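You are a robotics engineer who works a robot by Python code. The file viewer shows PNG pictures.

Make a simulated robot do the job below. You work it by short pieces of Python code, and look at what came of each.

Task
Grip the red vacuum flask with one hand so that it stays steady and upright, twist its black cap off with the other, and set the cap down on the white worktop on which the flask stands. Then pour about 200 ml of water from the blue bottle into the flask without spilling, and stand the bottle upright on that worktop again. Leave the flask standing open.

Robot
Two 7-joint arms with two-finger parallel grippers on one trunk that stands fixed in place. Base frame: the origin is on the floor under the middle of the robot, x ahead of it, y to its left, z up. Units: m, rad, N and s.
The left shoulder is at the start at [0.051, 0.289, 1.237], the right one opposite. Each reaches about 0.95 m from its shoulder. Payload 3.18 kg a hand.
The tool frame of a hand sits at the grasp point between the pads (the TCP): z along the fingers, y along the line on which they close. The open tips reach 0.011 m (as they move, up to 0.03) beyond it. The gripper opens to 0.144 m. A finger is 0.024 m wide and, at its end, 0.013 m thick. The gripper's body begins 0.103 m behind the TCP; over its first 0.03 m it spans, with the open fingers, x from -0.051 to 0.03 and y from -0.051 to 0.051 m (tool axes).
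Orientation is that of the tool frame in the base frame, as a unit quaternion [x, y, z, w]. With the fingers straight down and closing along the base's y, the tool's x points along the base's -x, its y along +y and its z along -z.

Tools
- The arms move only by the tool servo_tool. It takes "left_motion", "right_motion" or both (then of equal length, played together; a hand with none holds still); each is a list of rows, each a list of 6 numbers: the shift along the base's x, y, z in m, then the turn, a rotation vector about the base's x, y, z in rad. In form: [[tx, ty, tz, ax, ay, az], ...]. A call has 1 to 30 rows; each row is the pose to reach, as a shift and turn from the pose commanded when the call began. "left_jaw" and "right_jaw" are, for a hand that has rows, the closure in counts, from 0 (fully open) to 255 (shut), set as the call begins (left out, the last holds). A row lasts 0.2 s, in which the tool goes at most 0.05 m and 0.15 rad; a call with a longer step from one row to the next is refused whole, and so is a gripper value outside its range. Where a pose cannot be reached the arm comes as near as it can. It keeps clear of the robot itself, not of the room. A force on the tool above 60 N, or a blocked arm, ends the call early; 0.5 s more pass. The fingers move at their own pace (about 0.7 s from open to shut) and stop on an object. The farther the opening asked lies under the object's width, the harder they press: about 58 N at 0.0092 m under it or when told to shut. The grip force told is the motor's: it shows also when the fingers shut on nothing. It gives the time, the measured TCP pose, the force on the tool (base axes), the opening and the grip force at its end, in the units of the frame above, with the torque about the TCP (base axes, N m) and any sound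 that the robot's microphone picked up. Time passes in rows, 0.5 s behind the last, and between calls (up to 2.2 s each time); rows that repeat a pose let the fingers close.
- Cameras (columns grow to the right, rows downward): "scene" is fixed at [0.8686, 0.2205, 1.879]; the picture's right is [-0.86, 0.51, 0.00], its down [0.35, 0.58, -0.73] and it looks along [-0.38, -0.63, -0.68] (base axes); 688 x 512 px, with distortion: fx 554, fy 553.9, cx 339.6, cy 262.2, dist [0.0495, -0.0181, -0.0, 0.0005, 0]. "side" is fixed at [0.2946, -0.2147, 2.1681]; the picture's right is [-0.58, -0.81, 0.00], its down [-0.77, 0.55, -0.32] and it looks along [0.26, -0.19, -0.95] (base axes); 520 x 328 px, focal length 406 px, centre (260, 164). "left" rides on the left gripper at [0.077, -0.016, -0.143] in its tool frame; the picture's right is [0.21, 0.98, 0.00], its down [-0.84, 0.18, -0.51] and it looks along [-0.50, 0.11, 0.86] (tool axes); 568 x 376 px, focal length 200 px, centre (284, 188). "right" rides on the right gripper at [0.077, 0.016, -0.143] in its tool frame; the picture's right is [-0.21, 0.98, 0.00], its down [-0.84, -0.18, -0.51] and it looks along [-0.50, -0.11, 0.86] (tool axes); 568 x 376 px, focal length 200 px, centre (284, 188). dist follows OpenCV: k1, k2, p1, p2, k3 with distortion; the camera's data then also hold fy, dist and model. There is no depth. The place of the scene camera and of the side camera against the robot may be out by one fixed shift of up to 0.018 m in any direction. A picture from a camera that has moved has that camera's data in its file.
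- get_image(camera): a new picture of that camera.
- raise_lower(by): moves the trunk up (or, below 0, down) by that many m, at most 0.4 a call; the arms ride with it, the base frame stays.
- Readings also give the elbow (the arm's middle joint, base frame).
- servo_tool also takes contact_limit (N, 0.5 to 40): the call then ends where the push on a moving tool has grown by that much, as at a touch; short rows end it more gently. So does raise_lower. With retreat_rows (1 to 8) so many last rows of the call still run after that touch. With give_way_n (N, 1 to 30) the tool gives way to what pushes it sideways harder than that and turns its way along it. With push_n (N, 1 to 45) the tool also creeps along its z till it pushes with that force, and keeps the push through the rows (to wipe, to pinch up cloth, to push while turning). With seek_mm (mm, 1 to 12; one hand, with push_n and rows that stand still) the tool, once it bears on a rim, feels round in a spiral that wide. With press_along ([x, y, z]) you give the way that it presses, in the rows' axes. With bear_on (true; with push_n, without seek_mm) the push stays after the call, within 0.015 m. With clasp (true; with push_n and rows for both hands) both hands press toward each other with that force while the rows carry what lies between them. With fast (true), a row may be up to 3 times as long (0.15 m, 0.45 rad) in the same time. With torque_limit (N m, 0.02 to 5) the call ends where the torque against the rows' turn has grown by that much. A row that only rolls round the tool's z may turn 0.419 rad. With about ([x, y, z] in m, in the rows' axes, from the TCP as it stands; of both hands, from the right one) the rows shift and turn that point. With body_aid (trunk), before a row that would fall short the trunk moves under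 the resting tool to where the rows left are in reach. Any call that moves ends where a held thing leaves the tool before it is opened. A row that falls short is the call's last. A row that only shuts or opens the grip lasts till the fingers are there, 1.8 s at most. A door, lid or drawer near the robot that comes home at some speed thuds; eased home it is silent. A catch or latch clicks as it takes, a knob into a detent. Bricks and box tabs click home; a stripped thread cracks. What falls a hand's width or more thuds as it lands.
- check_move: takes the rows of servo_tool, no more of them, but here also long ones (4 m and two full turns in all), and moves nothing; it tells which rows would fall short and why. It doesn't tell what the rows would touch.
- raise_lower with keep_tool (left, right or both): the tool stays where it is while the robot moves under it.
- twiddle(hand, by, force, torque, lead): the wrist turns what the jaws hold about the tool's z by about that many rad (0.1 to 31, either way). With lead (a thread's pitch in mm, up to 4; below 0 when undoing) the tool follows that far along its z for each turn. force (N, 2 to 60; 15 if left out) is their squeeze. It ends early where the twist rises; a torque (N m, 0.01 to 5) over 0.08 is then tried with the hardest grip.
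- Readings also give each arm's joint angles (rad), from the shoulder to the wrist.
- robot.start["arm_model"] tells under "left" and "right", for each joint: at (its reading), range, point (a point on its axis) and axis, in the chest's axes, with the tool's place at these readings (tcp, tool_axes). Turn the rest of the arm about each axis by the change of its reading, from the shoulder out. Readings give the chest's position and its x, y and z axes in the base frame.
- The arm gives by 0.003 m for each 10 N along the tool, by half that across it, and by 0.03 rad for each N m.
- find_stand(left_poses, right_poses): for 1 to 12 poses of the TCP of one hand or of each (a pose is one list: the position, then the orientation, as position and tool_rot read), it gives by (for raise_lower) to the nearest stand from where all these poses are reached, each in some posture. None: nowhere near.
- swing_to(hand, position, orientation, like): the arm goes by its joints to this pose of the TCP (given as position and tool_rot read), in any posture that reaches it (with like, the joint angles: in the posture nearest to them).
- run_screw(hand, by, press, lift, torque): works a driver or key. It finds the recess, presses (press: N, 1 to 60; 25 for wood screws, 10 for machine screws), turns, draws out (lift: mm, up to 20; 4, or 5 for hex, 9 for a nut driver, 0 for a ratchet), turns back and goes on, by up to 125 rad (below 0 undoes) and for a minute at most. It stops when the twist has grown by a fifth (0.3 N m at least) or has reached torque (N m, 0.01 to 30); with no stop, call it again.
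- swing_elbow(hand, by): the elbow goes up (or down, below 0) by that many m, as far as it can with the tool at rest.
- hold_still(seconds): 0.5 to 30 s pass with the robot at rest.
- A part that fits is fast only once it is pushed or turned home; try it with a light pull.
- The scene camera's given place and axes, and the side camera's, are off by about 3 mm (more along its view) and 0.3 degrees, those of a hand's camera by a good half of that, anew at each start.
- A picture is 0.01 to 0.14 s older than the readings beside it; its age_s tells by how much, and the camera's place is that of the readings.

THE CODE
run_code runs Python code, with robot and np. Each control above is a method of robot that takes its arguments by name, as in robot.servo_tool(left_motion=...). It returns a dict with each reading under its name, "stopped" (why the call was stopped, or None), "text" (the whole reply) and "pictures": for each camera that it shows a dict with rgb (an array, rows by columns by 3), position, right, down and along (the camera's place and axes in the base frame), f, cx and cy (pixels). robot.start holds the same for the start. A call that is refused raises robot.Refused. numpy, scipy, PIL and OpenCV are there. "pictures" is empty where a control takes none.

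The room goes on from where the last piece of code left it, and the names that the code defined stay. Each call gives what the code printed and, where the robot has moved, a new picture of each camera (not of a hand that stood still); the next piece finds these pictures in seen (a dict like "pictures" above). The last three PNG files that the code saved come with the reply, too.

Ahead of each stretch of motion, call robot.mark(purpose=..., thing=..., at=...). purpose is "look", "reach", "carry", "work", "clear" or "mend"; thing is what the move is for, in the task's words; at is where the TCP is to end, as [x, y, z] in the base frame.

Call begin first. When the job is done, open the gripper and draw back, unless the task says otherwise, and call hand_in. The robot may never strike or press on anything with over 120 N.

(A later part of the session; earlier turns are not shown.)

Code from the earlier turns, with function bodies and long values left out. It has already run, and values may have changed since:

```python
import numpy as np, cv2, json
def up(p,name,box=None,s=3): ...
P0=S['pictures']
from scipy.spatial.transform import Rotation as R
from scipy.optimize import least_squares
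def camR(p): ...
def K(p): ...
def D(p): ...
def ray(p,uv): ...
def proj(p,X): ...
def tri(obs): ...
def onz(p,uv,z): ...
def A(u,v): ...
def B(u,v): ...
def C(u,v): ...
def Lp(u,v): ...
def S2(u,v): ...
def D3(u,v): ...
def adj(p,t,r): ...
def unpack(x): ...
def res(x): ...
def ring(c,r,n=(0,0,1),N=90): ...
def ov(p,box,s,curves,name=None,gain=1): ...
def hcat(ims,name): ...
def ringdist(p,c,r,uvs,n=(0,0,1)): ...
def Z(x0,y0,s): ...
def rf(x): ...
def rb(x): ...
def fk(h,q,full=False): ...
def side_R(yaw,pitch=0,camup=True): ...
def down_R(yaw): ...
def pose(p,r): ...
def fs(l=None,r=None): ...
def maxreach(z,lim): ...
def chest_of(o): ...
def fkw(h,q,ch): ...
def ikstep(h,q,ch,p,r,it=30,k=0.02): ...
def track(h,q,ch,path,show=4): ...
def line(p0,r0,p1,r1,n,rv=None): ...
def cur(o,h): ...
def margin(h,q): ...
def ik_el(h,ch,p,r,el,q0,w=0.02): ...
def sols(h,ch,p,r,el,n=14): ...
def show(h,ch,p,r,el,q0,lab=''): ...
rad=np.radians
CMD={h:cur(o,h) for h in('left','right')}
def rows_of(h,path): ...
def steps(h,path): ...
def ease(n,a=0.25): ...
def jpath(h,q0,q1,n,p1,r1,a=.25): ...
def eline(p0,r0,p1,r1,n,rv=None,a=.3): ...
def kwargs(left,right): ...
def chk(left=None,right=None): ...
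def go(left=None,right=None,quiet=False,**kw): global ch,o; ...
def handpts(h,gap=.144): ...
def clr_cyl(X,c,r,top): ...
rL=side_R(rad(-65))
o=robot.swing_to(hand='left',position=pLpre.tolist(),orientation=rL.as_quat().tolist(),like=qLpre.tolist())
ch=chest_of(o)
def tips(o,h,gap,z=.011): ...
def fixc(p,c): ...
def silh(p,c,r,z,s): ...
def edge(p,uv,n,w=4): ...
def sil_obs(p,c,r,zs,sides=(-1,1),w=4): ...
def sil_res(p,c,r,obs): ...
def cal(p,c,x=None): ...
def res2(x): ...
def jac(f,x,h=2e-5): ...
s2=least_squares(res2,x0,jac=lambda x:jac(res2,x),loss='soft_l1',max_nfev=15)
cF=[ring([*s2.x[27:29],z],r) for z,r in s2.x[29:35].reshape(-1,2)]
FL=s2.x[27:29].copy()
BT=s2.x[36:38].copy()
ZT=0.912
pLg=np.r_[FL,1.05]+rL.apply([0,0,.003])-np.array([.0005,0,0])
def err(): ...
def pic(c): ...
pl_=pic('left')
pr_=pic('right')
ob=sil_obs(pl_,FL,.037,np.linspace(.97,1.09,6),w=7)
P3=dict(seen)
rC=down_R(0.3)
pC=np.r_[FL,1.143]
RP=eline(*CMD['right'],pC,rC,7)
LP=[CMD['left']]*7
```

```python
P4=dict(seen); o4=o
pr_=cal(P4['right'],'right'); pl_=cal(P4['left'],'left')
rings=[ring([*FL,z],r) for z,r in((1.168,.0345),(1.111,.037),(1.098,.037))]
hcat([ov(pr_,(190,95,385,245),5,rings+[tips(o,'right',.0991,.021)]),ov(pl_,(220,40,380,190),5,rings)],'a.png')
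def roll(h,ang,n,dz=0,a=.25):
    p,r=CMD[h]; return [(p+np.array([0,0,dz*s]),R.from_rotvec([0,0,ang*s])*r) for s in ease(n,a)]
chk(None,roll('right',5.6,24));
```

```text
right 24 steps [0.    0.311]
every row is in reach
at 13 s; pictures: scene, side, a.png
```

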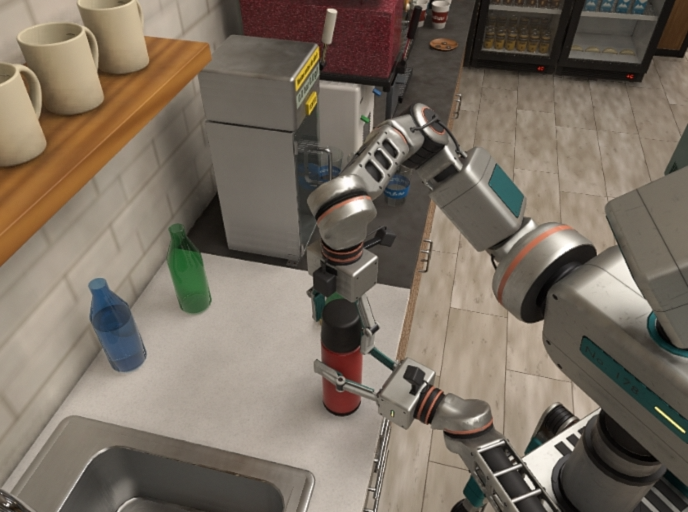

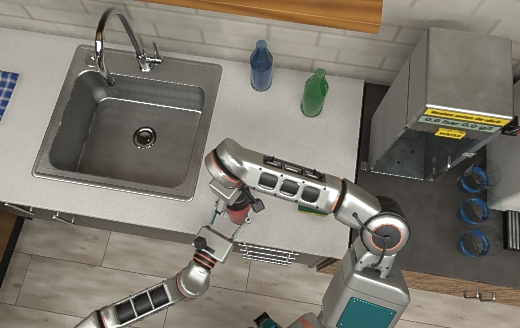

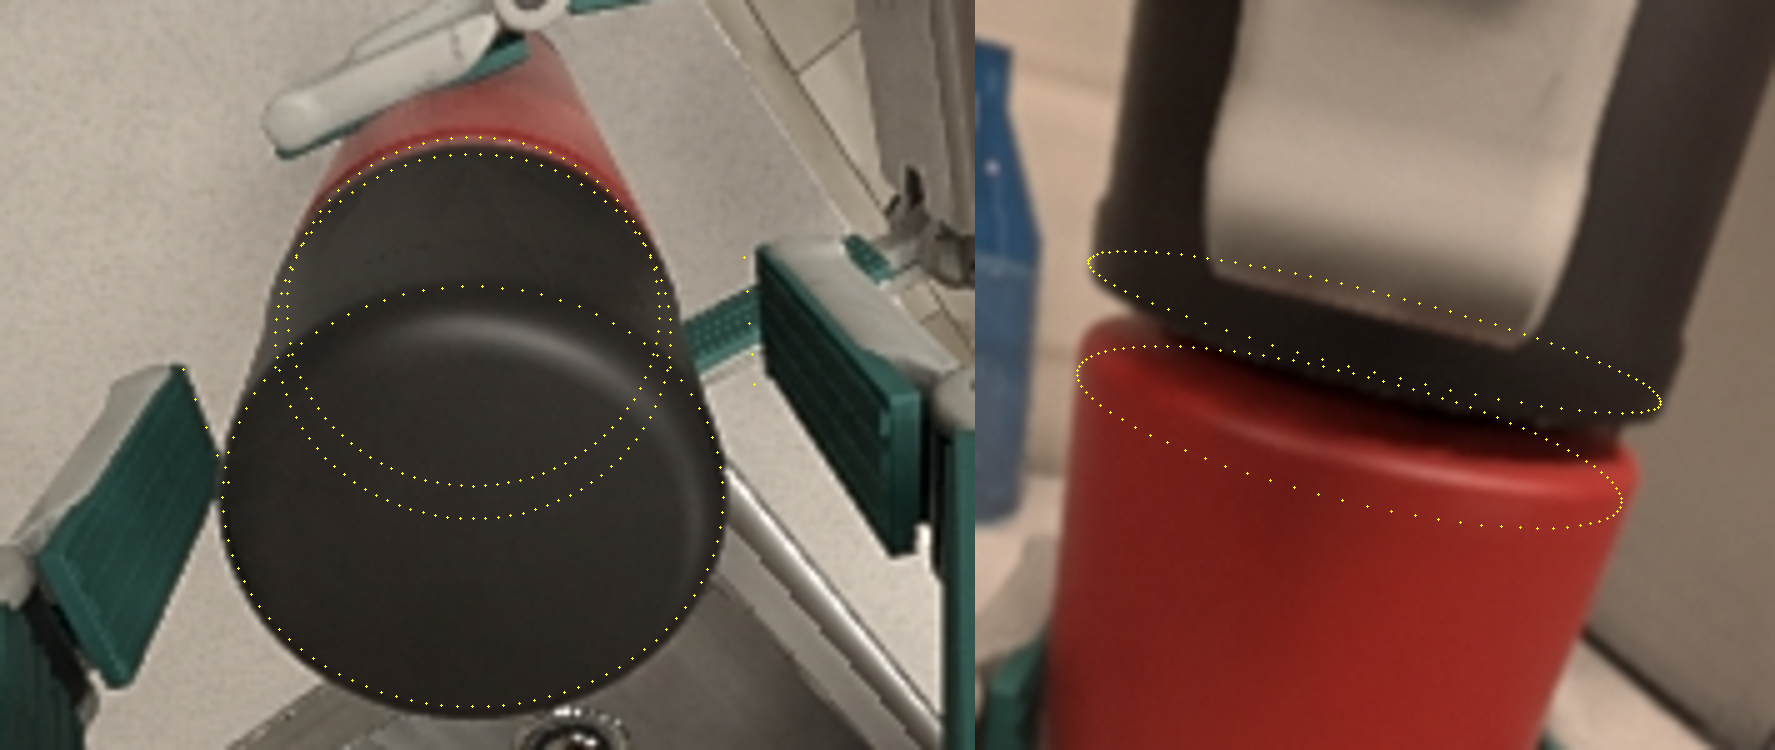

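```python
def brief():
    print('t',o['t'],'stopped',o['stopped'],[l for l in o['text'].split('\n') if 'sound' in l.lower() or 'heard' in l.lower()])
    for h in('left','right'): print(' ',h,o[h+'_position'],'F',o[h+'_wrist_force'],'T',o[h+'_wrist_torque'],'gap',o[h+'_finger_gap'],o[h+'_grip_force'],'q',o[h+'_joint angles'],'el',o[h+'_elbow'])
robot.mark(purpose='work',thing='black cap',at=(pC+[0,0,.003]).tolist())
go(None,[CMD['right']]*2,right_jaw=165,quiet=True); brief()
if o['right_grip_force']>50 and not o['stopped']:
    go(None,roll('right',5.6,24,dz=.003,a=.3),torque_limit=3.5)
```

```text
t 13.5 stopped None []
  left [0.5377, -0.3256, 1.0495] F [0.2, 0.7, -0.6] T [-0.18, 0.0, 0.02] gap 0.0707 57.5 q [1.831, -0.061, -1.707, 1.693, 0.005, -0.735, -1.143] el [0.4589, 0.236, 1.0953]
  right [0.5363, -0.322, 1.1427] F [0.3, -0.6, 0.3] T [0.03, -0.01, -0.03] gap 0.0729 58.2 q [-0.304, 2.421, 0.929, 1.6, -1.578, 2.105, 2.801] el [0.262, -0.5109, 1.3313]
t: 18.7
left_position: [0.5377, -0.3255, 1.0495]
left_tool_rot: [0.597, -0.379, 0.597, 0.379]
left_wrist_force: [-0.7, 0.3, -0.4]
left_wrist_torque: [0.03, 0.07, 0.13]
left_finger_gap: 0.0707
left_grip_force: 57.9
left_joint angles: [1.829, -0.061, -1.707, 1.693, 0.005, -0.738, -1.143]
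left_elbow: [0.4589, 0.236, 1.0953]
right_position: [0.5352, -0.3231, 1.1463]
right_tool_rot: [0.193, 0.981, -0.001, -0.001]
right_wrist_force: [0.5, -0.3, 2.9]
right_wrist_torque: [-0.04, -0.08, -0.14]
right_finger_gap: 0.0729
right_grip_force: 58.4
right_joint angles: [-0.29, 2.431, 0.909, 1.592, -1.559, 2.096, -2.803]
right_elbow: [0.2617, -0.5054, 1.3366]
right joints allow a turn about the tool's z of: [5.76, -0.175]
trunk travel left (down, up): [-0.176, 0.193]
chest position: [0.078, -0.0008, 1.0972]
chest axes: [[0.9723, 0.0, -0.2339], [0.0, 1.0, 0.0], [0.2339, 0.0, 0.9723]]
at 19 s; pictures: scene, right, left, side
```

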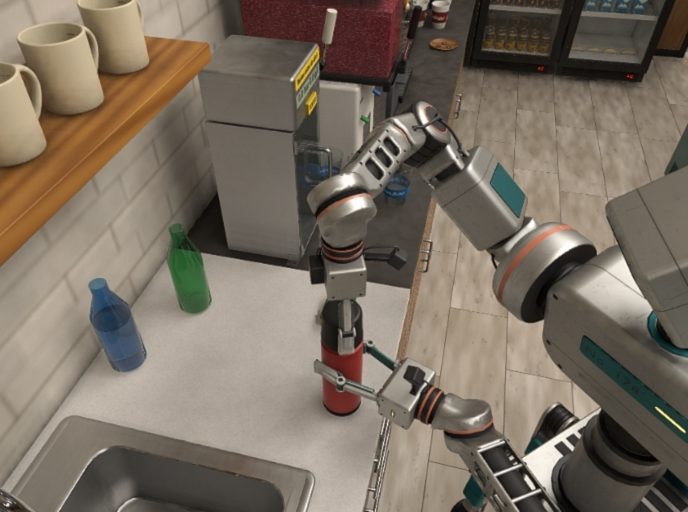

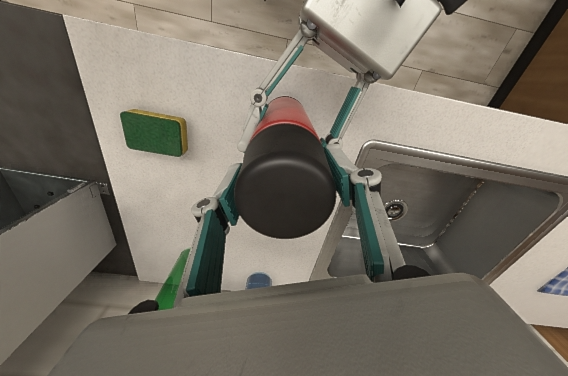

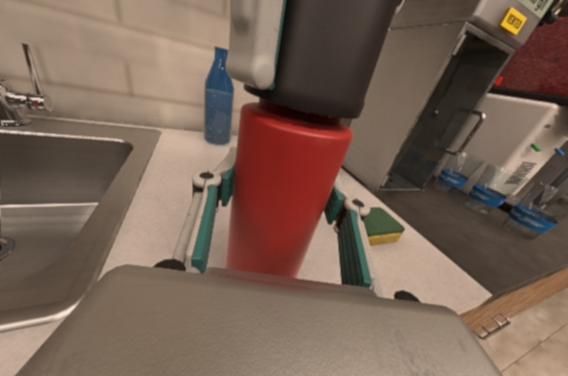

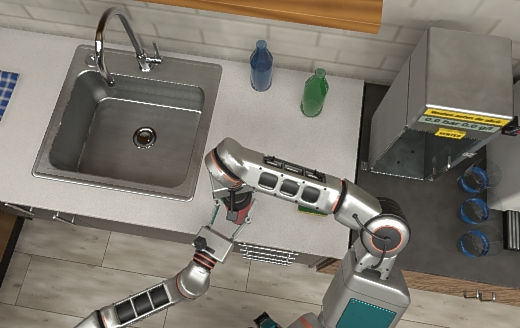

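```python
robot.mark(purpose='work',thing='black cap',at=(pC+[0,0,.008]).tolist())
go(None,[CMD['right']]+roll('right',-5.6,18,a=.2),right_jaw=98,quiet=True); brief()
assert not o['stopped']
go(None,[CMD['right']]*2,right_jaw=165,quiet=True); brief()
assert o['right_grip_force']>50
turned=0
for k,ang in enumerate((2.4,1.7,1.5)):
    go(None,roll('right',ang,int(np.ceil(ang/.29)),dz=ang*.0042/6.283+(.002 if k==0 else 0),a=.25),torque_limit=2.5,quiet=True); brief(); turned+=ang
    if o['stopped'] or (o['right_wrist_force'][2]>-2.0 and abs(o['right_wrist_torque'][2])<.06): break
print(turned)
```

```text
t 23.2 stopped None []
  left [0.5379, -0.3256, 1.0495] F [0.2, -0.5, -0.2] T [0.0, -0.01, 0.04] gap 0.0707 57.7 q [1.829, -0.061, -1.707, 1.691, 0.003, -0.733, -1.143] el [0.4589, 0.236, 1.0953]
  right [0.5359, -0.3216, 1.1454] F [0.0, -0.3, -0.6] T [0.01, 0.0, 0.01] gap 0.0884 0.0 q [-0.297, 2.428, 0.92, 1.595, -1.569, 2.1, 2.798] el [0.2624, -0.508, 1.3343]
t 24.1 stopped None []
  left [0.5378, -0.3254, 1.0495] F [-0.5, 0.9, -0.4] T [0.0, -0.02, 0.0] gap 0.0707 57.9 q [1.829, -0.061, -1.707, 1.693, 0.003, -0.735, -1.143] el [0.4602, 0.2375, 1.0949]
  right [0.5359, -0.3218, 1.1457] F [-0.2, -1.4, 0.4] T [-0.05, -0.02, -0.02] gap 0.073 57.6 q [-0.297, 2.428, 0.92, 1.595, -1.571, 2.1, 2.8] el [0.2624, -0.508, 1.3343]
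t 26.4 stopped None []
  left [0.5379, -0.3256, 1.0495] F [0.5, -0.3, -0.4] T [0.02, 0.01, 0.0] gap 0.0707 57.9 q [1.829, -0.061, -1.707, 1.691, 0.003, -0.733, -1.143] el [0.458, 0.2331, 1.0987]
  right [0.5356, -0.3228, 1.1478] F [0.7, 0.4, -0.3] T [0.02, 0.02, 0.0] gap 0.073 58.0 q [-0.295, 2.424, 0.927, 1.592, -1.573, 2.108, 0.391] el [0.26, -0.5088, 1.3339]
2.4
at 26 s; pictures: scene, right, left, side
```

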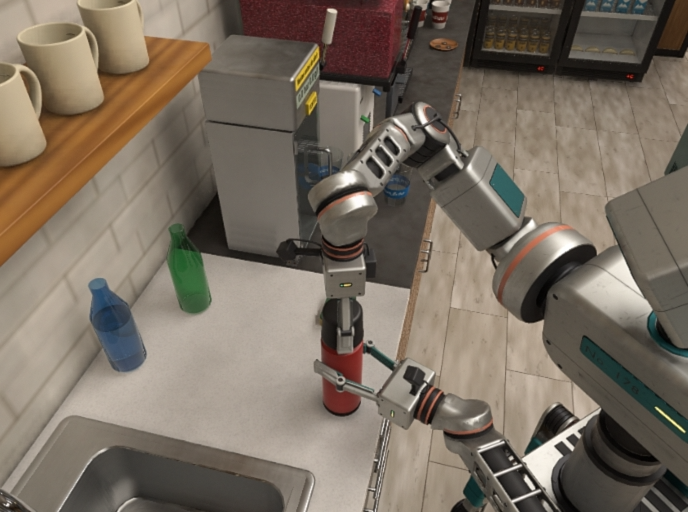

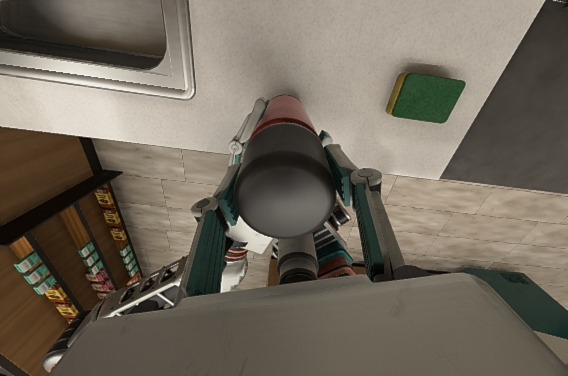

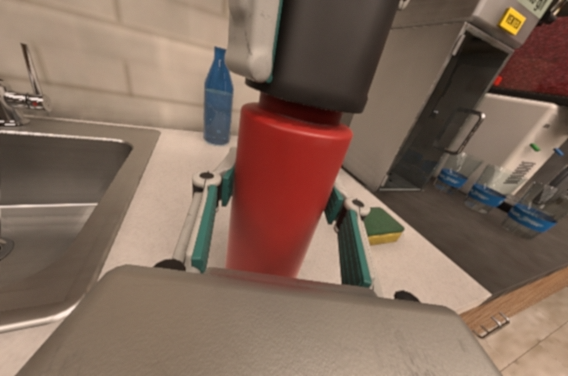

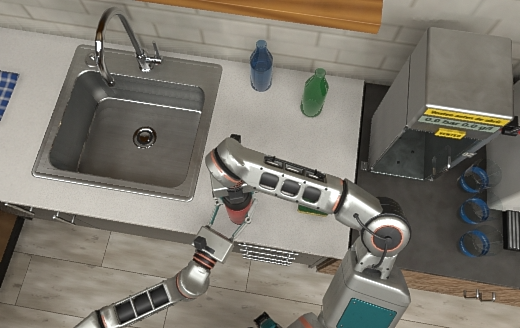

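```python
CAPXY=np.array([0.715,-0.395])
robot.mark(purpose='carry',thing='black cap',at=[0.715,-0.395,0.947])
p,r=CMD['right']
go(None,line(p,r,p+[0,0,.062],r,12),contact_limit=7,quiet=True); brief(); err()
```

```text
t 29.4 stopped None []
  left [0.5379, -0.3256, 1.0495] F [-1.0, 0.3, 0.7] T [-0.01, 0.0, -0.02] gap 0.0707 57.9 q [1.829, -0.061, -1.707, 1.691, 0.003, -0.733, -1.143] el [0.458, 0.2331, 1.0987]
  right [0.5356, -0.3229, 1.2109] F [0.3, -0.7, -0.3] T [0.0, 0.03, 0.02] gap 0.073 57.8 q [-0.213, 2.529, 0.864, 1.415, -1.562, 2.251, 0.202] el [0.2513, -0.4793, 1.3662]
left err [ 0.0006 -0.0015 -0.0005] [-0.0004  0.002   0.0012]
right err [-0.0009 -0.0015 -0.0007] [ 0.002  -0.0004  0.0001]
at 29 s; pictures: scene, right, side
```

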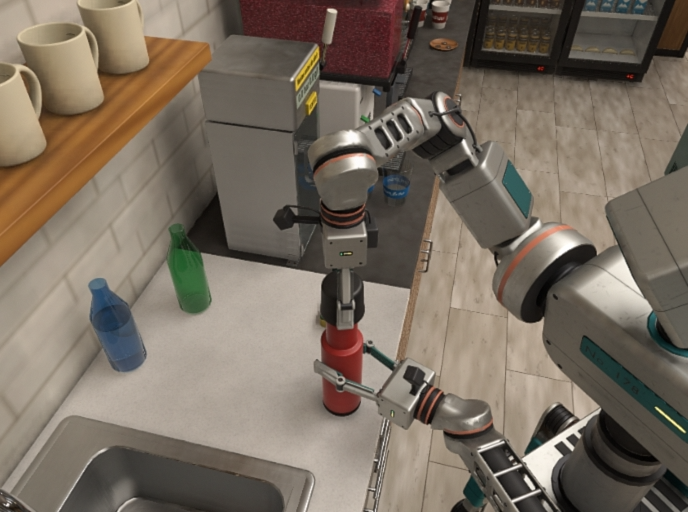

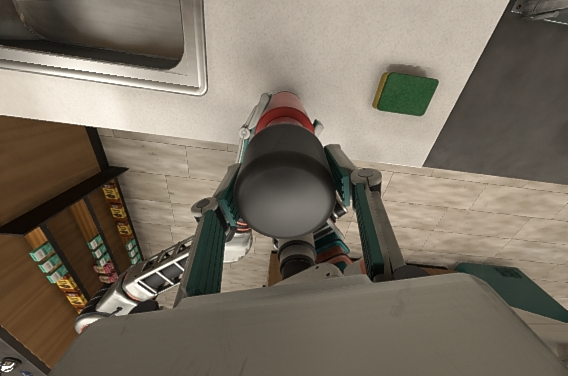

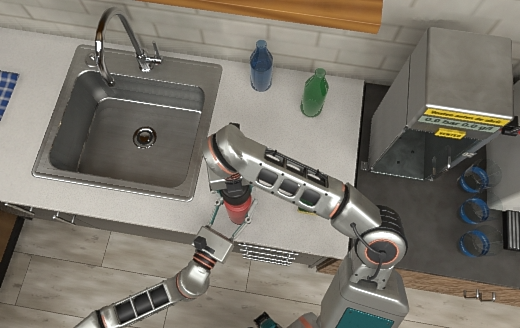

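```python
def bez(ctrl,r0,r1,n,a=.25,rv=None):
    from math import comb
    ctrl=np.array(ctrl,float); m=len(ctrl)-1; t=np.linspace(0,1,600)
    Q=sum(comb(m,i)*((1-t)**(m-i)*t**i)[:,None]*ctrl[i] for i in range(m+1))
    L=np.r_[0,np.cumsum(np.linalg.norm(np.diff(Q,axis=0),axis=1))]; L/=L[-1]
    if rv is None: rv=(r1*r0.inv()).as_rotvec()
    return [(np.array([np.interp(s,L,Q[:,k]) for k in range(3)]),R.from_rotvec(rv*s)*r0) for s in ease(n,a)]
p,r=CMD['right']
RP=bez([p,np.r_[p[:2]*.35+CAPXY*.65,1.25],np.r_[CAPXY,1.17],np.r_[CAPXY,.957]],r,r,13)
for x in RP: print(x[0].round(3))
chk(None,RP); qs=track('right',o['right_joint angles'],ch,RP)
GR=np.array([0.695,-0.723])
def armpts(h,q):
    P,T,pts,axs=fkw(h,q,ch); return np.r_[np.linspace(pts[3],pts[5],10),np.linspace(pts[5],P-T[:,2]*.13,5)]
def clears(path,qs=None,gap=.12):
    out={}
    for n,(c,rr_,top) in dict(flask=(FL,.038,1.16),blue=(BT,.037,1.14),green=(GR,.037,1.14),cap=(CAPXY,.038,.98)).items():
        v=min(clr_cyl(p+r.apply(handpts('right',gap)),c,rr_,top) for p,r in path)
        if qs is not None: v=min(v,min(clr_cyl(armpts('right',q),c,rr_,top)-.06 for q in qs))
        out[n]=round(float(v),3)
    X=np.concatenate([p+r.apply(handpts('right',gap)) for p,r in path]); out['table']=round(float(X[:,2].min()-ZT),3); out['wall']=round(float((1.61-(X[:,0]-X[:,1]).max())/1.414),3)
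    return out
save=CMD['right']
for zu in(1.03,):
  qu=track('right',qs[-1],ch,line(np.r_[CAPXY,.957],r,np.r_[CAPXY,zu],r,4))[-1]; CMD['right']=(np.r_[CAPXY,zu],r)
  for yaw in(-22,-27):
    for back in(.13,.16):
      for z in(1.03,1.07):
        rB=side_R(rad(yaw),rad(8)); pp=np.r_[BT-back*np.array([np.cos(rad(yaw)),np.sin(rad(yaw))]),z]
        qp,e=ik_el('right',ch,pp,rB,np.array([.3,-.57,1.22]),np.array([-.6,2.3,.2,1.8,.3,-1,-.4]))
        print(yaw,back,z,qp.round(2),clears(jpath('right',qu,qp,30,pp,rB),np.linspace(qu,qp,20)))
CMD['right']=save
```

```text
[ 0.542 -0.324  1.213]
[ 0.559 -0.33   1.218]
[ 0.587 -0.342  1.221]
[ 0.623 -0.357  1.215]
[ 0.655 -0.37   1.195]
[ 0.678 -0.38   1.165]
[ 0.694 -0.386  1.129]
[ 0.704 -0.39   1.091]
[ 0.71  -0.393  1.051]
[ 0.713 -0.394  1.012]
[ 0.715 -0.395  0.981]
[ 0.715 -0.395  0.963]
[ 0.715 -0.395  0.957]
right 13 steps [0.04 0.  ]
right hand would fall short: row 5, 6, 7 (row 5: joint 2, 6 at its end (1 is at the shoulder); short by 0.04 m and 0.0 rad; another posture of the arm reaches the last pose; with body_aid the robot looks for a place from which the rows are in reach)
r 2 [-0.36  2.57  0.94  1.15 -1.75  2.4  -0.02] e0.012 el [ 0.29 -0.47  1.35] wr [ 0.59 -0.36  1.47]
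r 3 [-0.48  2.57  1.04  0.98 -1.93  2.5  -0.17] e0.029 el [ 0.32 -0.47  1.32] wr [ 0.62 -0.39  1.46]
r 4 [-0.6   2.57  1.13  0.85 -2.07  2.54 -0.26] e0.043 el [ 0.34 -0.46  1.3 ] wr [ 0.65 -0.42  1.44]
r 5 [-0.7   2.57  1.22  0.8  -2.14  2.52 -0.27] e0.044 el [ 0.36 -0.46  1.28] wr [ 0.67 -0.43  1.41]
r 6 [-0.78  2.57  1.28  0.81 -2.16  2.44 -0.22] e0.032 el [ 0.37 -0.46  1.26] wr [ 0.69 -0.42  1.38]
r 7 [-0.84  2.57  1.32  0.86 -2.14  2.35 -0.14] e0.014 el [ 0.38 -0.46  1.24] wr [ 0.7  -0.41  1.34]
r 11 [-1.    2.49  1.28  1.04 -1.96  2.    0.14] e0.000 el [ 0.39 -0.49  1.19] wr [ 0.71 -0.4   1.21]
r 12 [-0.99  2.49  1.24  1.05 -1.92  1.96  0.16] e0.000 el [ 0.39 -0.49  1.19] wr [ 0.71 -0.4   1.21]
r 3 [-0.84  2.57  1.1   0.93 -1.83  2.06  0.03] e0.005 el [ 0.39 -0.46  1.23] wr [ 0.71 -0.4   1.28]
-22 0.13 1.03 [-0.4   2.2   0.17  1.84  0.28 -1.   -0.59] {'flask': 0.061, 'blue': 0.03, 'green': 0.027, 'cap': 0.011, 'table': 0.056, 'wall': 0.129}
-22 0.13 1.07 [-0.32  2.16  0.22  1.84  0.37 -0.95 -0.76] {'flask': 0.061, 'blue': 0.03, 'green': 0.027, 'cap': 0.011, 'table': 0.071, 'wall': 0.129}
-22 0.16 1.03 [-0.31  2.2   0.09  1.95  0.29 -1.07 -0.55] {'flask': 0.054, 'blue': 0.054, 'green': 0.032, 'cap': 0.011, 'table': 0.06, 'wall': 0.154}
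-22 0.16 1.07 [-0.22  2.15  0.13  1.96  0.39 -1.02 -0.73] {'flask': 0.061, 'blue': 0.055, 'green': 0.032, 'cap': 0.013, 'table': 0.075, 'wall': 0.155}
-27 0.13 1.03 [-0.49  2.2   0.32  1.84  0.45 -1.16 -0.66] {'flask': 0.049, 'blue': 0.033, 'green': 0.042, 'cap': 0.003, 'table': 0.055, 'wall': 0.135}
-27 0.13 1.07 [-0.42  2.16  0.37  1.84  0.53 -1.12 -0.81] {'flask': 0.049, 'blue': 0.033, 'green': 0.042, 'cap': 0.005, 'table': 0.068, 'wall': 0.135}
-27 0.16 1.03 [-0.42  2.18  0.26  1.95  0.47 -1.24 -0.62] {'flask': 0.035, 'blue': 0.057, 'green': 0.043, 'cap': 0.003, 'table': 0.058, 'wall': 0.161}
-27 0.16 1.07 [-0.34  2.14  0.31  1.96  0.55 -1.2  -0.78] {'flask': 0.037, 'blue': 0.057, 'green': 0.043, 'cap': 0.006, 'table': 0.071, 'wall': 0.161}
at 29 s; pictures: scene, side
```

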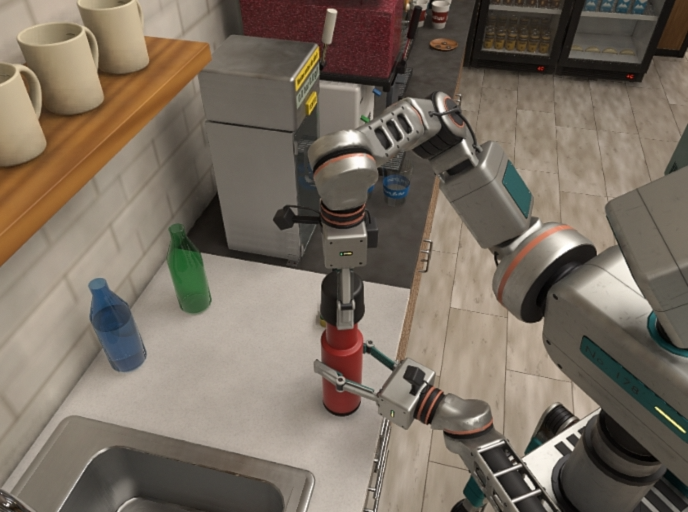

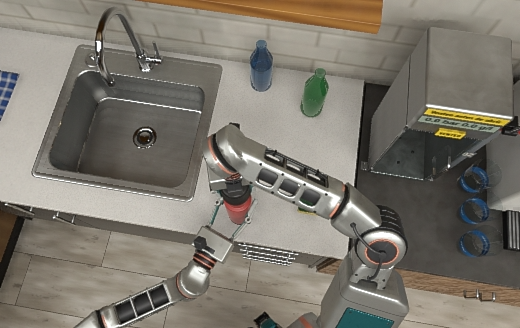

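```python
def clr_box(X):
    u=(X[:,0]+X[:,1])/1.4142; v=(X[:,0]-X[:,1])/1.4142
    m=np.linalg.norm(np.maximum(np.c_[u+.338/1.4142,1.136/1.4142-v,X[:,2]-1.39],0),axis=1)
    hd=np.linalg.norm(np.maximum(np.c_[u+.36/1.4142,1.136/1.4142-.09-v,X[:,2]-1.25],0),axis=1)
    s=np.linalg.norm(np.maximum(np.c_[-.145/1.4142-u,1.273/1.4142-v,1.47-X[:,2]],0),axis=1)
    return min(m.min(),hd.min()),s.min()
def clears2(path,qs,gap=.11,skip=()):
    out=clears(path,qs,gap); a=clr_box(np.concatenate([armpts('right',q) for q in qs])); b=clr_box(np.concatenate([p+r.apply(handpts('right',gap)) for p,r in path]))
    out['mach']=round(float(min(a[0]-.06,b[0])),3); out['shelf']=round(float(min(a[1]-.06,b[1])),3)
    return {k:v for k,v in out.items() if k not in skip}
print('handle',tri([(cal(P0['scene'],'scene'),S2(659,300)),(cal(P0['side'],'side'),D3(1346,500))]))
save=CMD['right']; p,r=save
for CAPXY in(np.array([.55,-.58]),np.array([.57,-.59]),np.array([.56,-.61])):
    CMD['right']=save
    RP=bez([p,np.r_[p[:2]*.3+CAPXY*.7,1.235],np.r_[CAPXY,1.13],np.r_[CAPXY,.957]],r,r,14)
    chk(None,RP); qs=track('right',o['right_joint angles'],ch,RP,14); print(clears2(RP[3:],qs[3:],.073,('cap',)))
    zu=1.045
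    qu=track('right',qs[-1],ch,line(np.r_[CAPXY,.957],r,np.r_[CAPXY,zu],r,4))[-1]; CMD['right']=(np.r_[CAPXY,zu],r)
    for yaw in(-24,-27):
      for back in(.15,):
        for z in(1.04,1.07):
            rB=side_R(rad(yaw),rad(8)); pp=np.r_[BT-back*np.array([np.cos(rad(yaw)),np.sin(rad(yaw))]),z]
            qp,e=ik_el('right',ch,pp,rB,np.array([.3,-.57,1.22]),np.array([-.6,2.3,.2,1.8,.3,-1,-.4]))
            print(yaw,back,z,qp.round(2),clears2(jpath('right',qu,qp,30,pp,rB),np.linspace(qu,qp,20)))
        ap=line(pp,rB,np.r_[BT,1.01],rB,8); print('    approach',clears2(ap,track('right',qp,ch,ap,0),skip=('blue',)))
CMD['right']=save
```

```text
handle (array([ 0.271 , -0.8247,  1.1383]), [array([-0.4, -0.2]), array([-0.1,  0.4])])
right 14 steps [0.041 0.   ]
every row is in reach
r 13 [-0.33  2.03  0.5   1.52 -1.74  1.79  0.06] e0.000 el [ 0.21 -0.61  1.23] wr [ 0.55 -0.58  1.21]
{'flask': 0.022, 'blue': 0.188, 'green': 0.054, 'table': 0.015, 'wall': 0.227, 'mach': 0.025, 'shelf': 0.099}
r 3 [-0.21  2.15  0.45  1.41 -1.68  1.95 -0.09] e0.000 el [ 0.21 -0.59  1.27] wr [ 0.55 -0.58  1.3 ]
-24 0.15 1.04 [-0.36  2.18  0.19  1.92  0.38 -1.1  -0.64] {'flask': 0.062, 'blue': 0.059, 'green': 0.042, 'cap': 0.005, 'table': 0.054, 'wall': 0.153, 'mach': 0.045, 'shelf': 0.141}
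-24 0.15 1.07 [-0.29  2.15  0.23  1.92  0.45 -1.07 -0.77] {'flask': 0.062, 'blue': 0.059, 'green': 0.042, 'cap': 0.008, 'table': 0.064, 'wall': 0.153, 'mach': 0.045, 'shelf': 0.141}
    approach {'flask': 0.067, 'green': 0.023, 'cap': 0.029, 'table': 0.062, 'wall': 0.014, 'mach': 0.058, 'shelf': 0.289}
-27 0.15 1.04 [-0.42  2.18  0.29  1.92  0.48 -1.2  -0.67] {'flask': 0.042, 'blue': 0.058, 'green': 0.048, 'cap': 0.005, 'table': 0.057, 'wall': 0.157, 'mach': 0.045, 'shelf': 0.141}
-27 0.15 1.07 [-0.37  2.15  0.33  1.92  0.54 -1.18 -0.79] {'flask': 0.042, 'blue': 0.059, 'green': 0.048, 'cap': 0.008, 'table': 0.066, 'wall': 0.157, 'mach': 0.045, 'shelf': 0.141}
    approach {'flask': 0.049, 'green': 0.03, 'cap': 0.034, 'table': 0.062, 'wall': 0.017, 'mach': 0.059, 'shelf': 0.29}
right 14 steps [0.042 0.   ]
every row is in reach
r 13 [-0.41  2.07  0.54  1.42 -1.71  1.78  0.01] e0.000 el [ 0.23 -0.6   1.23] wr [ 0.57 -0.59  1.21]
{'flask': 0.024, 'blue': 0.168, 'green': 0.033, 'table': 0.015, 'wall': 0.206, 'mach': 0.028, 'shelf': 0.085}
r 3 [-0.29  2.19  0.48  1.3  -1.66  1.94 -0.15] e0.000 el [ 0.23 -0.58  1.27] wr [ 0.57 -0.59  1.3 ]
-24 0.15 1.04 [-0.36  2.18  0.19  1.92  0.38 -1.1  -0.64] {'flask': 0.062, 'blue': 0.054, 'green': 0.042, 'cap': 0.006, 'table': 0.054, 'wall': 0.152, 'mach': 0.049, 'shelf': 0.131}
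-24 0.15 1.07 [-0.29  2.15  0.23  1.92  0.45 -1.07 -0.77] {'flask': 0.062, 'blue': 0.054, 'green': 0.042, 'cap': 0.009, 'table': 0.065, 'wall': 0.152, 'mach': 0.049, 'shelf': 0.131}
    approach {'flask': 0.067, 'green': 0.023, 'cap': 0.024, 'table': 0.062, 'wall': 0.014, 'mach': 0.058, 'shelf': 0.289}
-27 0.15 1.04 [-0.42  2.18  0.29  1.92  0.48 -1.2  -0.67] {'flask': 0.042, 'blue': 0.053, 'green': 0.047, 'cap': 0.005, 'table': 0.057, 'wall': 0.155, 'mach': 0.049, 'shelf': 0.131}
-27 0.15 1.07 [-0.37  2.15  0.33  1.92  0.54 -1.18 -0.79] {'flask': 0.042, 'blue': 0.054, 'green': 0.047, 'cap': 0.008, 'table': 0.066, 'wall': 0.155, 'mach': 0.049, 'shelf': 0.131}
    approach {'flask': 0.049, 'green': 0.03, 'cap': 0.03, 'table': 0.062, 'wall': 0.017, 'mach': 0.059, 'shelf': 0.29}
right 14 steps [0.043 0.   ]
every row is in reach
r 13 [-0.37  2.05  0.5   1.41 -1.72  1.79 -0.04] e0.000 el [ 0.22 -0.61  1.22] wr [ 0.56 -0.61  1.21]
{'flask': 0.025, 'blue': 0.177, 'green': 0.028, 'table': 0.015, 'wall': 0.198, 'mach': 0.018, 'shelf': 0.079}
r 3 [-0.26  2.17  0.44  1.28 -1.67  1.95 -0.2 ] e0.000 el [ 0.22 -0.58  1.27] wr [ 0.56 -0.61  1.3 ]
-24 0.15 1.04 [-0.36  2.18  0.19  1.92  0.38 -1.1  -0.64] {'flask': 0.062, 'blue': 0.053, 'green': 0.039, 'cap': 0.006, 'table': 0.056, 'wall': 0.151, 'mach': 0.038, 'shelf': 0.129}
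-24 0.15 1.07 [-0.29  2.15  0.23  1.92  0.45 -1.07 -0.77] {'flask': 0.062, 'blue': 0.053, 'green': 0.04, 'cap': 0.009, 'table': 0.066, 'wall': 0.151, 'mach': 0.038, 'shelf': 0.129}
    approach {'flask': 0.067, 'green': 0.023, 'cap': 0.035, 'table': 0.062, 'wall': 0.014, 'mach': 0.058, 'shelf': 0.289}
-27 0.15 1.04 [-0.42  2.18  0.29  1.92  0.48 -1.2  -0.67] {'flask': 0.042, 'blue': 0.052, 'green': 0.039, 'cap': 0.006, 'table': 0.059, 'wall': 0.154, 'mach': 0.038, 'shelf': 0.129}
-27 0.15 1.07 [-0.37  2.15  0.33  1.92  0.54 -1.18 -0.79] {'flask': 0.042, 'blue': 0.052, 'green': 0.041, 'cap': 0.009, 'table': 0.068, 'wall': 0.154, 'mach': 0.038, 'shelf': 0.129}
    approach {'flask': 0.049, 'green': 0.03, 'cap': 0.042, 'table': 0.062, 'wall': 0.017, 'mach': 0.059, 'shelf': 0.29}
at 29 s; pictures: scene, side
```

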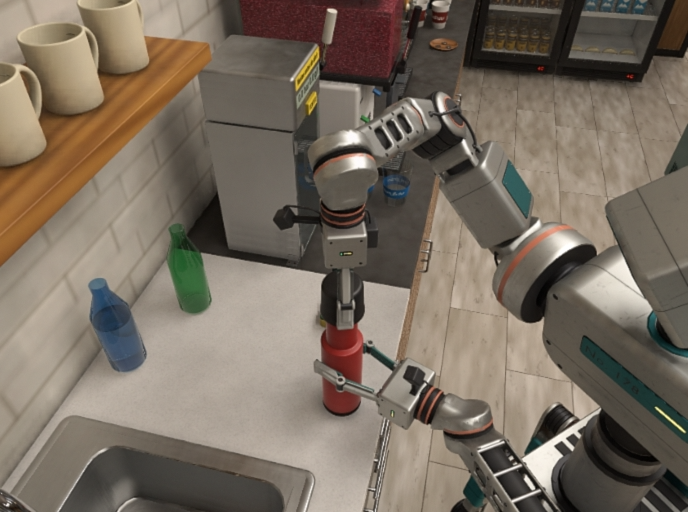

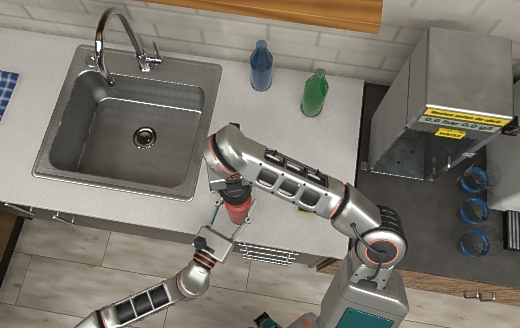

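```python
CAPXY=np.array([.55,-.59]); p,r=CMD['right']
RP=bez([p,np.r_[p[:2]*.3+CAPXY*.7,1.24],np.r_[CAPXY,1.13],np.r_[CAPXY,.957]],r,r,14)
c=chk(None,RP); assert 'every row' in c['text']
robot.mark(purpose='carry',thing='black cap',at=[0.55,-0.59,0.946])
go(None,RP,quiet=True); brief(); err()
assert not o['stopped']
p,r=CMD['right']
go(None,line(p,r,p+[0,0,-.018],r,9),contact_limit=3,quiet=True); brief(); err()
```

```text
right 14 steps [0.042 0.   ]
every row is in reach
t 32.7 stopped None []
  left [0.5378, -0.3254, 1.0495] F [-1.0, -0.6, 0.3] T [0.0, -0.01, -0.03] gap 0.0707 58.0 q [1.829, -0.061, -1.707, 1.693, 0.003, -0.733, -1.143] el [0.4604, 0.2357, 1.0959]
  right [0.5497, -0.5903, 0.9574] F [0.9, 0.3, -0.8] T [0.04, 0.0, 0.04] gap 0.073 57.7 q [-0.368, 1.984, 0.581, 1.503, -1.815, 1.852, 0.012] el [0.211, -0.6179, 1.2113]
left err [ 0.0005 -0.0013 -0.0005] [-0.0004  0.002   0.0012]
right err [-0.0003 -0.0003  0.0004] [ 0.0015 -0.0024  0.0001]
t 35.0 stopped stopped in row 9 (right hand): the force on the tool changed by as much as was asked; the commanded pose now lies on the row's line, as far along as the tool got []
  left [0.5378, -0.3254, 1.0495] F [0.0, 0.7, 1.7] T [0.0, 0.02, 0.01] gap 0.0707 57.7 q [1.829, -0.061, -1.707, 1.691, 0.003, -0.733, -1.143] el [0.4604, 0.2357, 1.0959]
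  right [0.5493, -0.5897, 0.9424] F [0.3, -0.8, 0.1] T [0.04, -0.04, -0.06] gap 0.073 58.0 q [-0.387, 1.974, 0.578, 1.517, -1.81, 1.817, 0.037] el [0.2172, -0.6174, 1.2032]
left err [ 0.0005 -0.0013 -0.0005] [-0.0004  0.002   0.0012]
right err [0. 0. 0.] [0. 0. 0.]
at 35 s; pictures: scene, right, side
```

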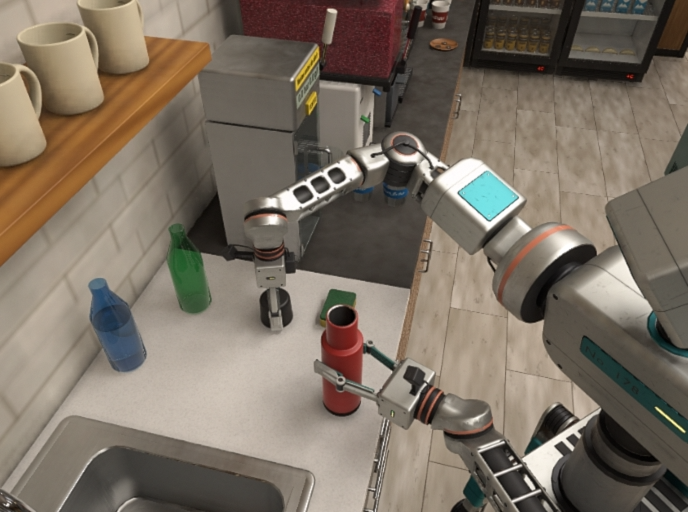

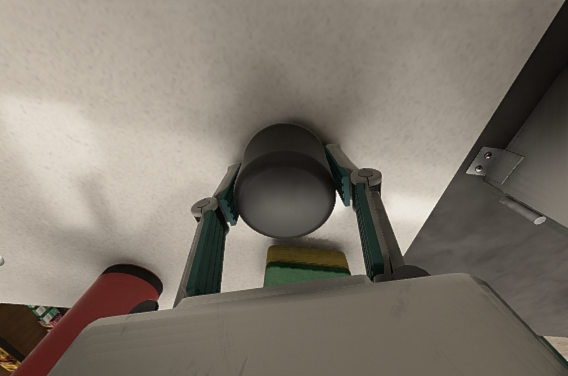

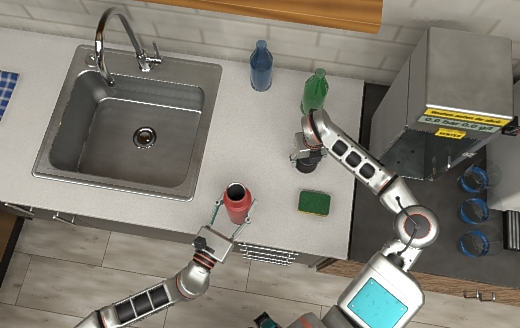

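```python
P5=dict(seen); ZT=0.909
psc=cal(P5['scene'],'scene'); psd=cal(P5['side'],'side'); pl_=pic('left')
hcat([ov(psc,(317,297,367,357),14,[]),ov(psd,(216,175,256,220),16,[])],'a.png')
ov(pl_,(190,0,400,160),6,[],'b.png')
ov(cal(P3['right'],'right'),(80,205,185,320),9,[],'c.png')
```

```text
at 35 s; pictures: a.png, b.png, c.png
```

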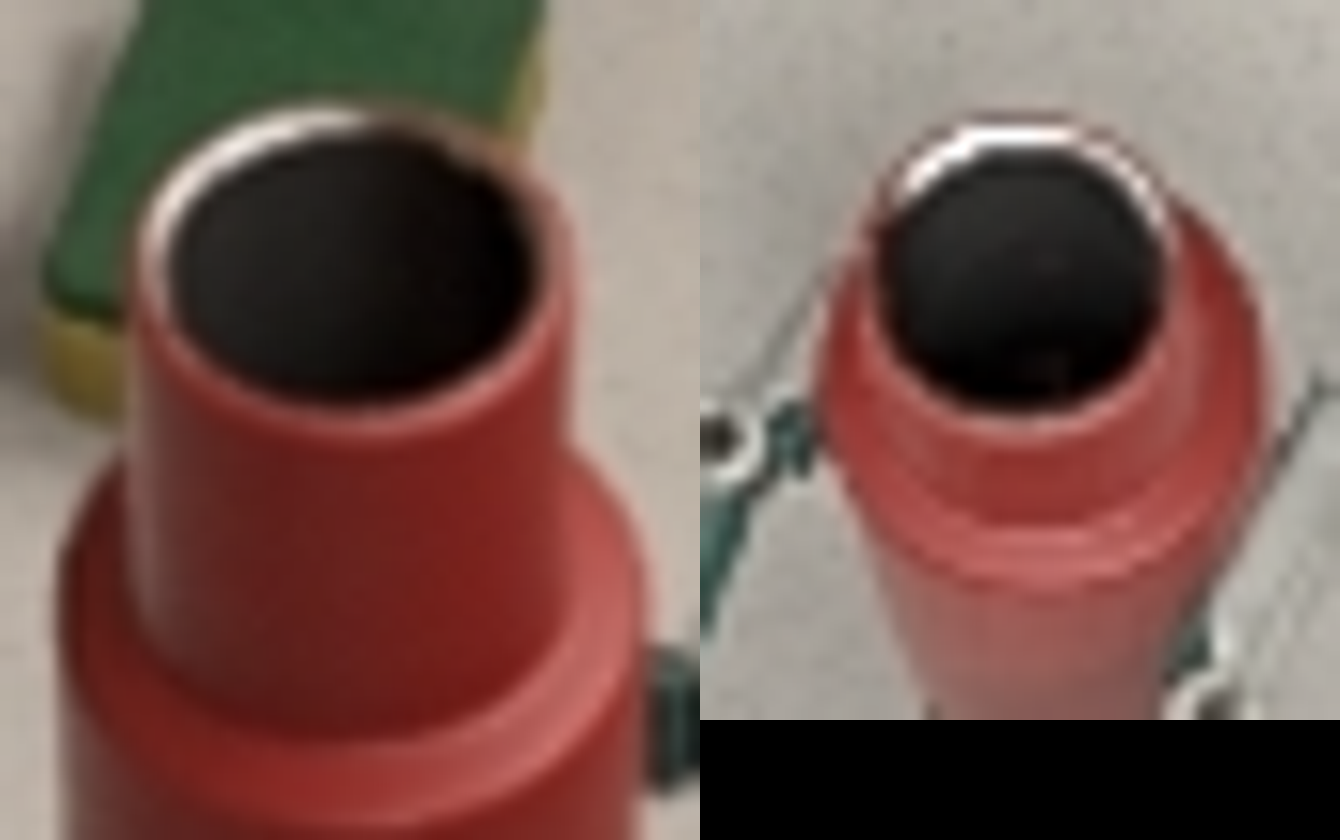

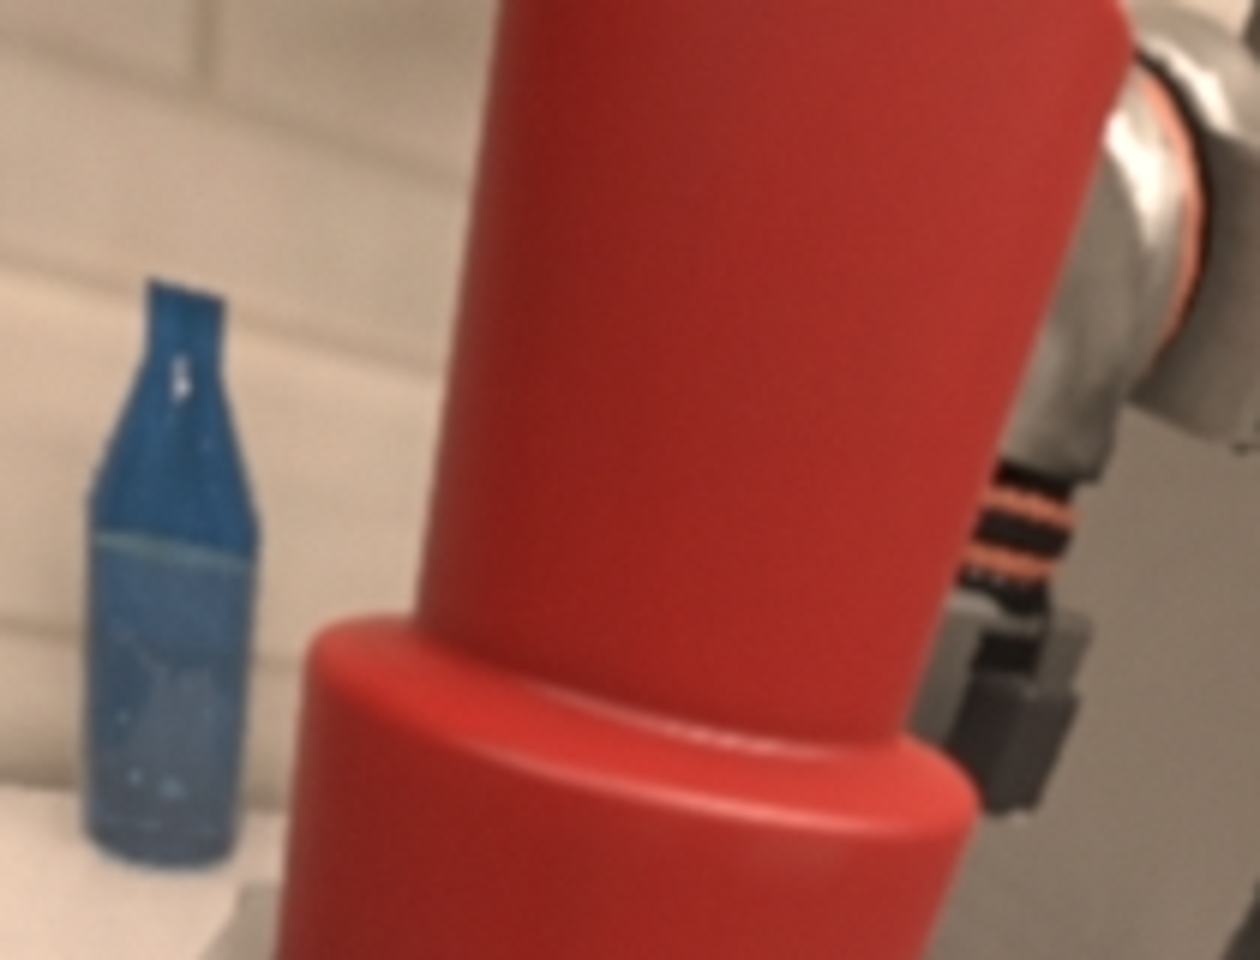

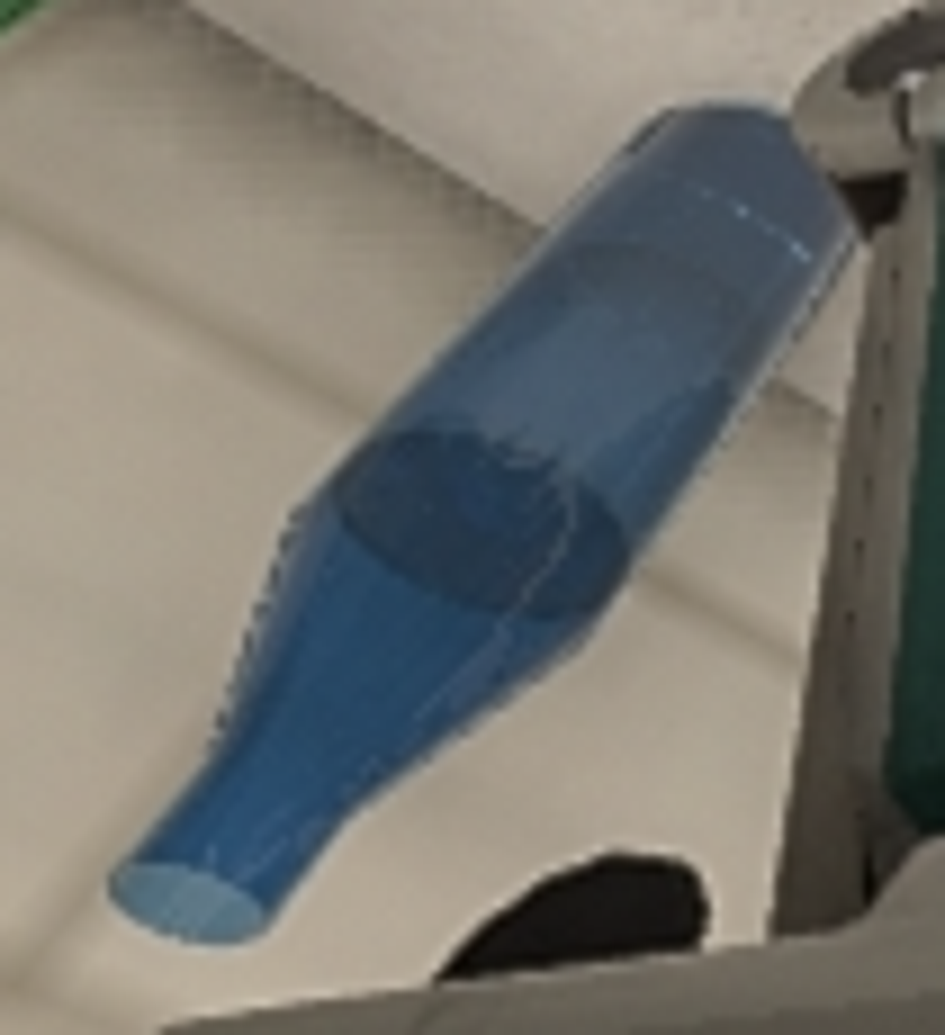

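```python
m1=Z(317,297,14); m2=Z(216-700/16,175,16); m3=Z(190,0,6); m4=Z(80,205,9)
om=[(psc,[m1(168,275),m1(220,178),m1(340,133),m1(480,175),m1(535,260),m1(480,365),m1(350,408),m1(220,365)]),(psd,[m2(878,275),m2(925,182),m2(1020,146),m2(1120,185),m2(1166,275),m2(1120,378),m2(1020,413),m2(920,375)])]
sM=least_squares(lambda x:np.concatenate([ringdist(p,x[:3],x[3],uv) for p,uv in om]),[*FL,1.165,.022],x_scale=.01,diff_step=1e-4); print('mouth',sM.x,sM.fun.std())
def axis_rz(p,uv,c):
    o_,d=ray(p,uv); t=((c-o_[:2])@d[:2])/(d[:2]@d[:2]); X=o_+t*d; w=X[:2]-c
    return round(float((d[0]*w[1]-d[1]*w[0])/np.linalg.norm(d[:2])),4),round(float(X[2]),4)
print('flask top corner',axis_rz(pl_,m3(1137,38),FL),axis_rz(pl_,m3(1112,0),FL),axis_rz(pl_,m3(500,0),FL))
for n,uvs in dict(top=[(149,278),(226,297)],neck=[(145,355),(221,372)],sh=[(87,495),(261,528)],water=[(92,537),(253,564)],base=[(83,830),(239,850)]).items(): print(n,[axis_rz(pl_,m3(*uv),BT) for uv in uvs])
pr3=cal(P3['right'],'right')
for n,uvs in dict(top=[(107,880),(272,922)],neck=[(207,762),(345,820)],sh=[(290,515),(585,645)],water=[(332,490),(622,580)]).items(): print(n,[axis_rz(pr3,m4(*uv),BT) for uv in uvs])
def prof(h,Ri=.035,rn=.0145,hs=.143,hn=.203): return np.interp(h,[0,hs,hn,1],[Ri,Ri,rn,rn])
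def vol_keep(th,H=.228,head=0,h0=.002,**kw):
    h=np.linspace(h0,H,1500); r=prof(h,**kw); rn=r[-1]
    # water where h*cos - u*sin < H*cos - rn*sin + head
    u0=(h*np.cos(th)-(H*np.cos(th)-rn*np.sin(th)+head))/np.sin(th); t=np.clip(u0/r,-1,1)
    Aa=r*r*(np.arccos(t)-t*np.sqrt(1-t*t)); V_=Aa.sum()*(h[1]-h[0])
    return V_*1e6,(Aa*h).sum()/max(Aa.sum(),1e-12)
print('V0',np.pi*.035**2*.130*1e6)
print([(t,round(vol_keep(rad(t))[0]),round(vol_keep(rad(t))[1],3)) for t in range(60,92,2)])
```

```text
mouth [ 0.5364 -0.3214  1.1622  0.0222] 0.21631032064220365
flask top corner (-0.0271, 1.1647) (-0.0241, 1.1668) (0.0266, 1.157)
top [(0.0126, 1.1396), (-0.0161, 1.1399)]
neck [(0.0132, 1.1138), (-0.0159, 1.1143)]
sh [(0.034, 1.0595), (-0.0362, 1.0603)]
water [(0.0318, 1.0439), (-0.034, 1.0454)]
base [(0.034, 0.9159), (-0.0377, 0.915)]
top [(-0.0172, 1.1448), (0.0137, 1.1417)]
neck [(-0.017, 1.1188), (0.0132, 1.1194)]
sh [(-0.0383, 1.0661), (0.0346, 1.0657)]
water [(-0.035, 1.0565), (0.0331, 1.0471)]
V0 500.29863008417465
[(60, 658, np.float64(0.089)), (62, 652, np.float64(0.088)), (64, 645, np.float64(0.087)), (66, 635, np.float64(0.086)), (68, 624, np.float64(0.085)), (70, 609, np.float64(0.083)), (72, 591, np.float64(0.082)), (74, 567, np.float64(0.08)), (76, 537, np.float64(0.078)), (78, 495, np.float64(0.077)), (80, 443, np.float64(0.077)), (82, 386, np.float64(0.077)), (84, 327, np.float64(0.077)), (86, 268, np.float64(0.079)), (88, 209, np.float64(0.081)), (90, 153, np.float64(0.084))]
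at 35 s; pictures: none, as the robot has not moved
```

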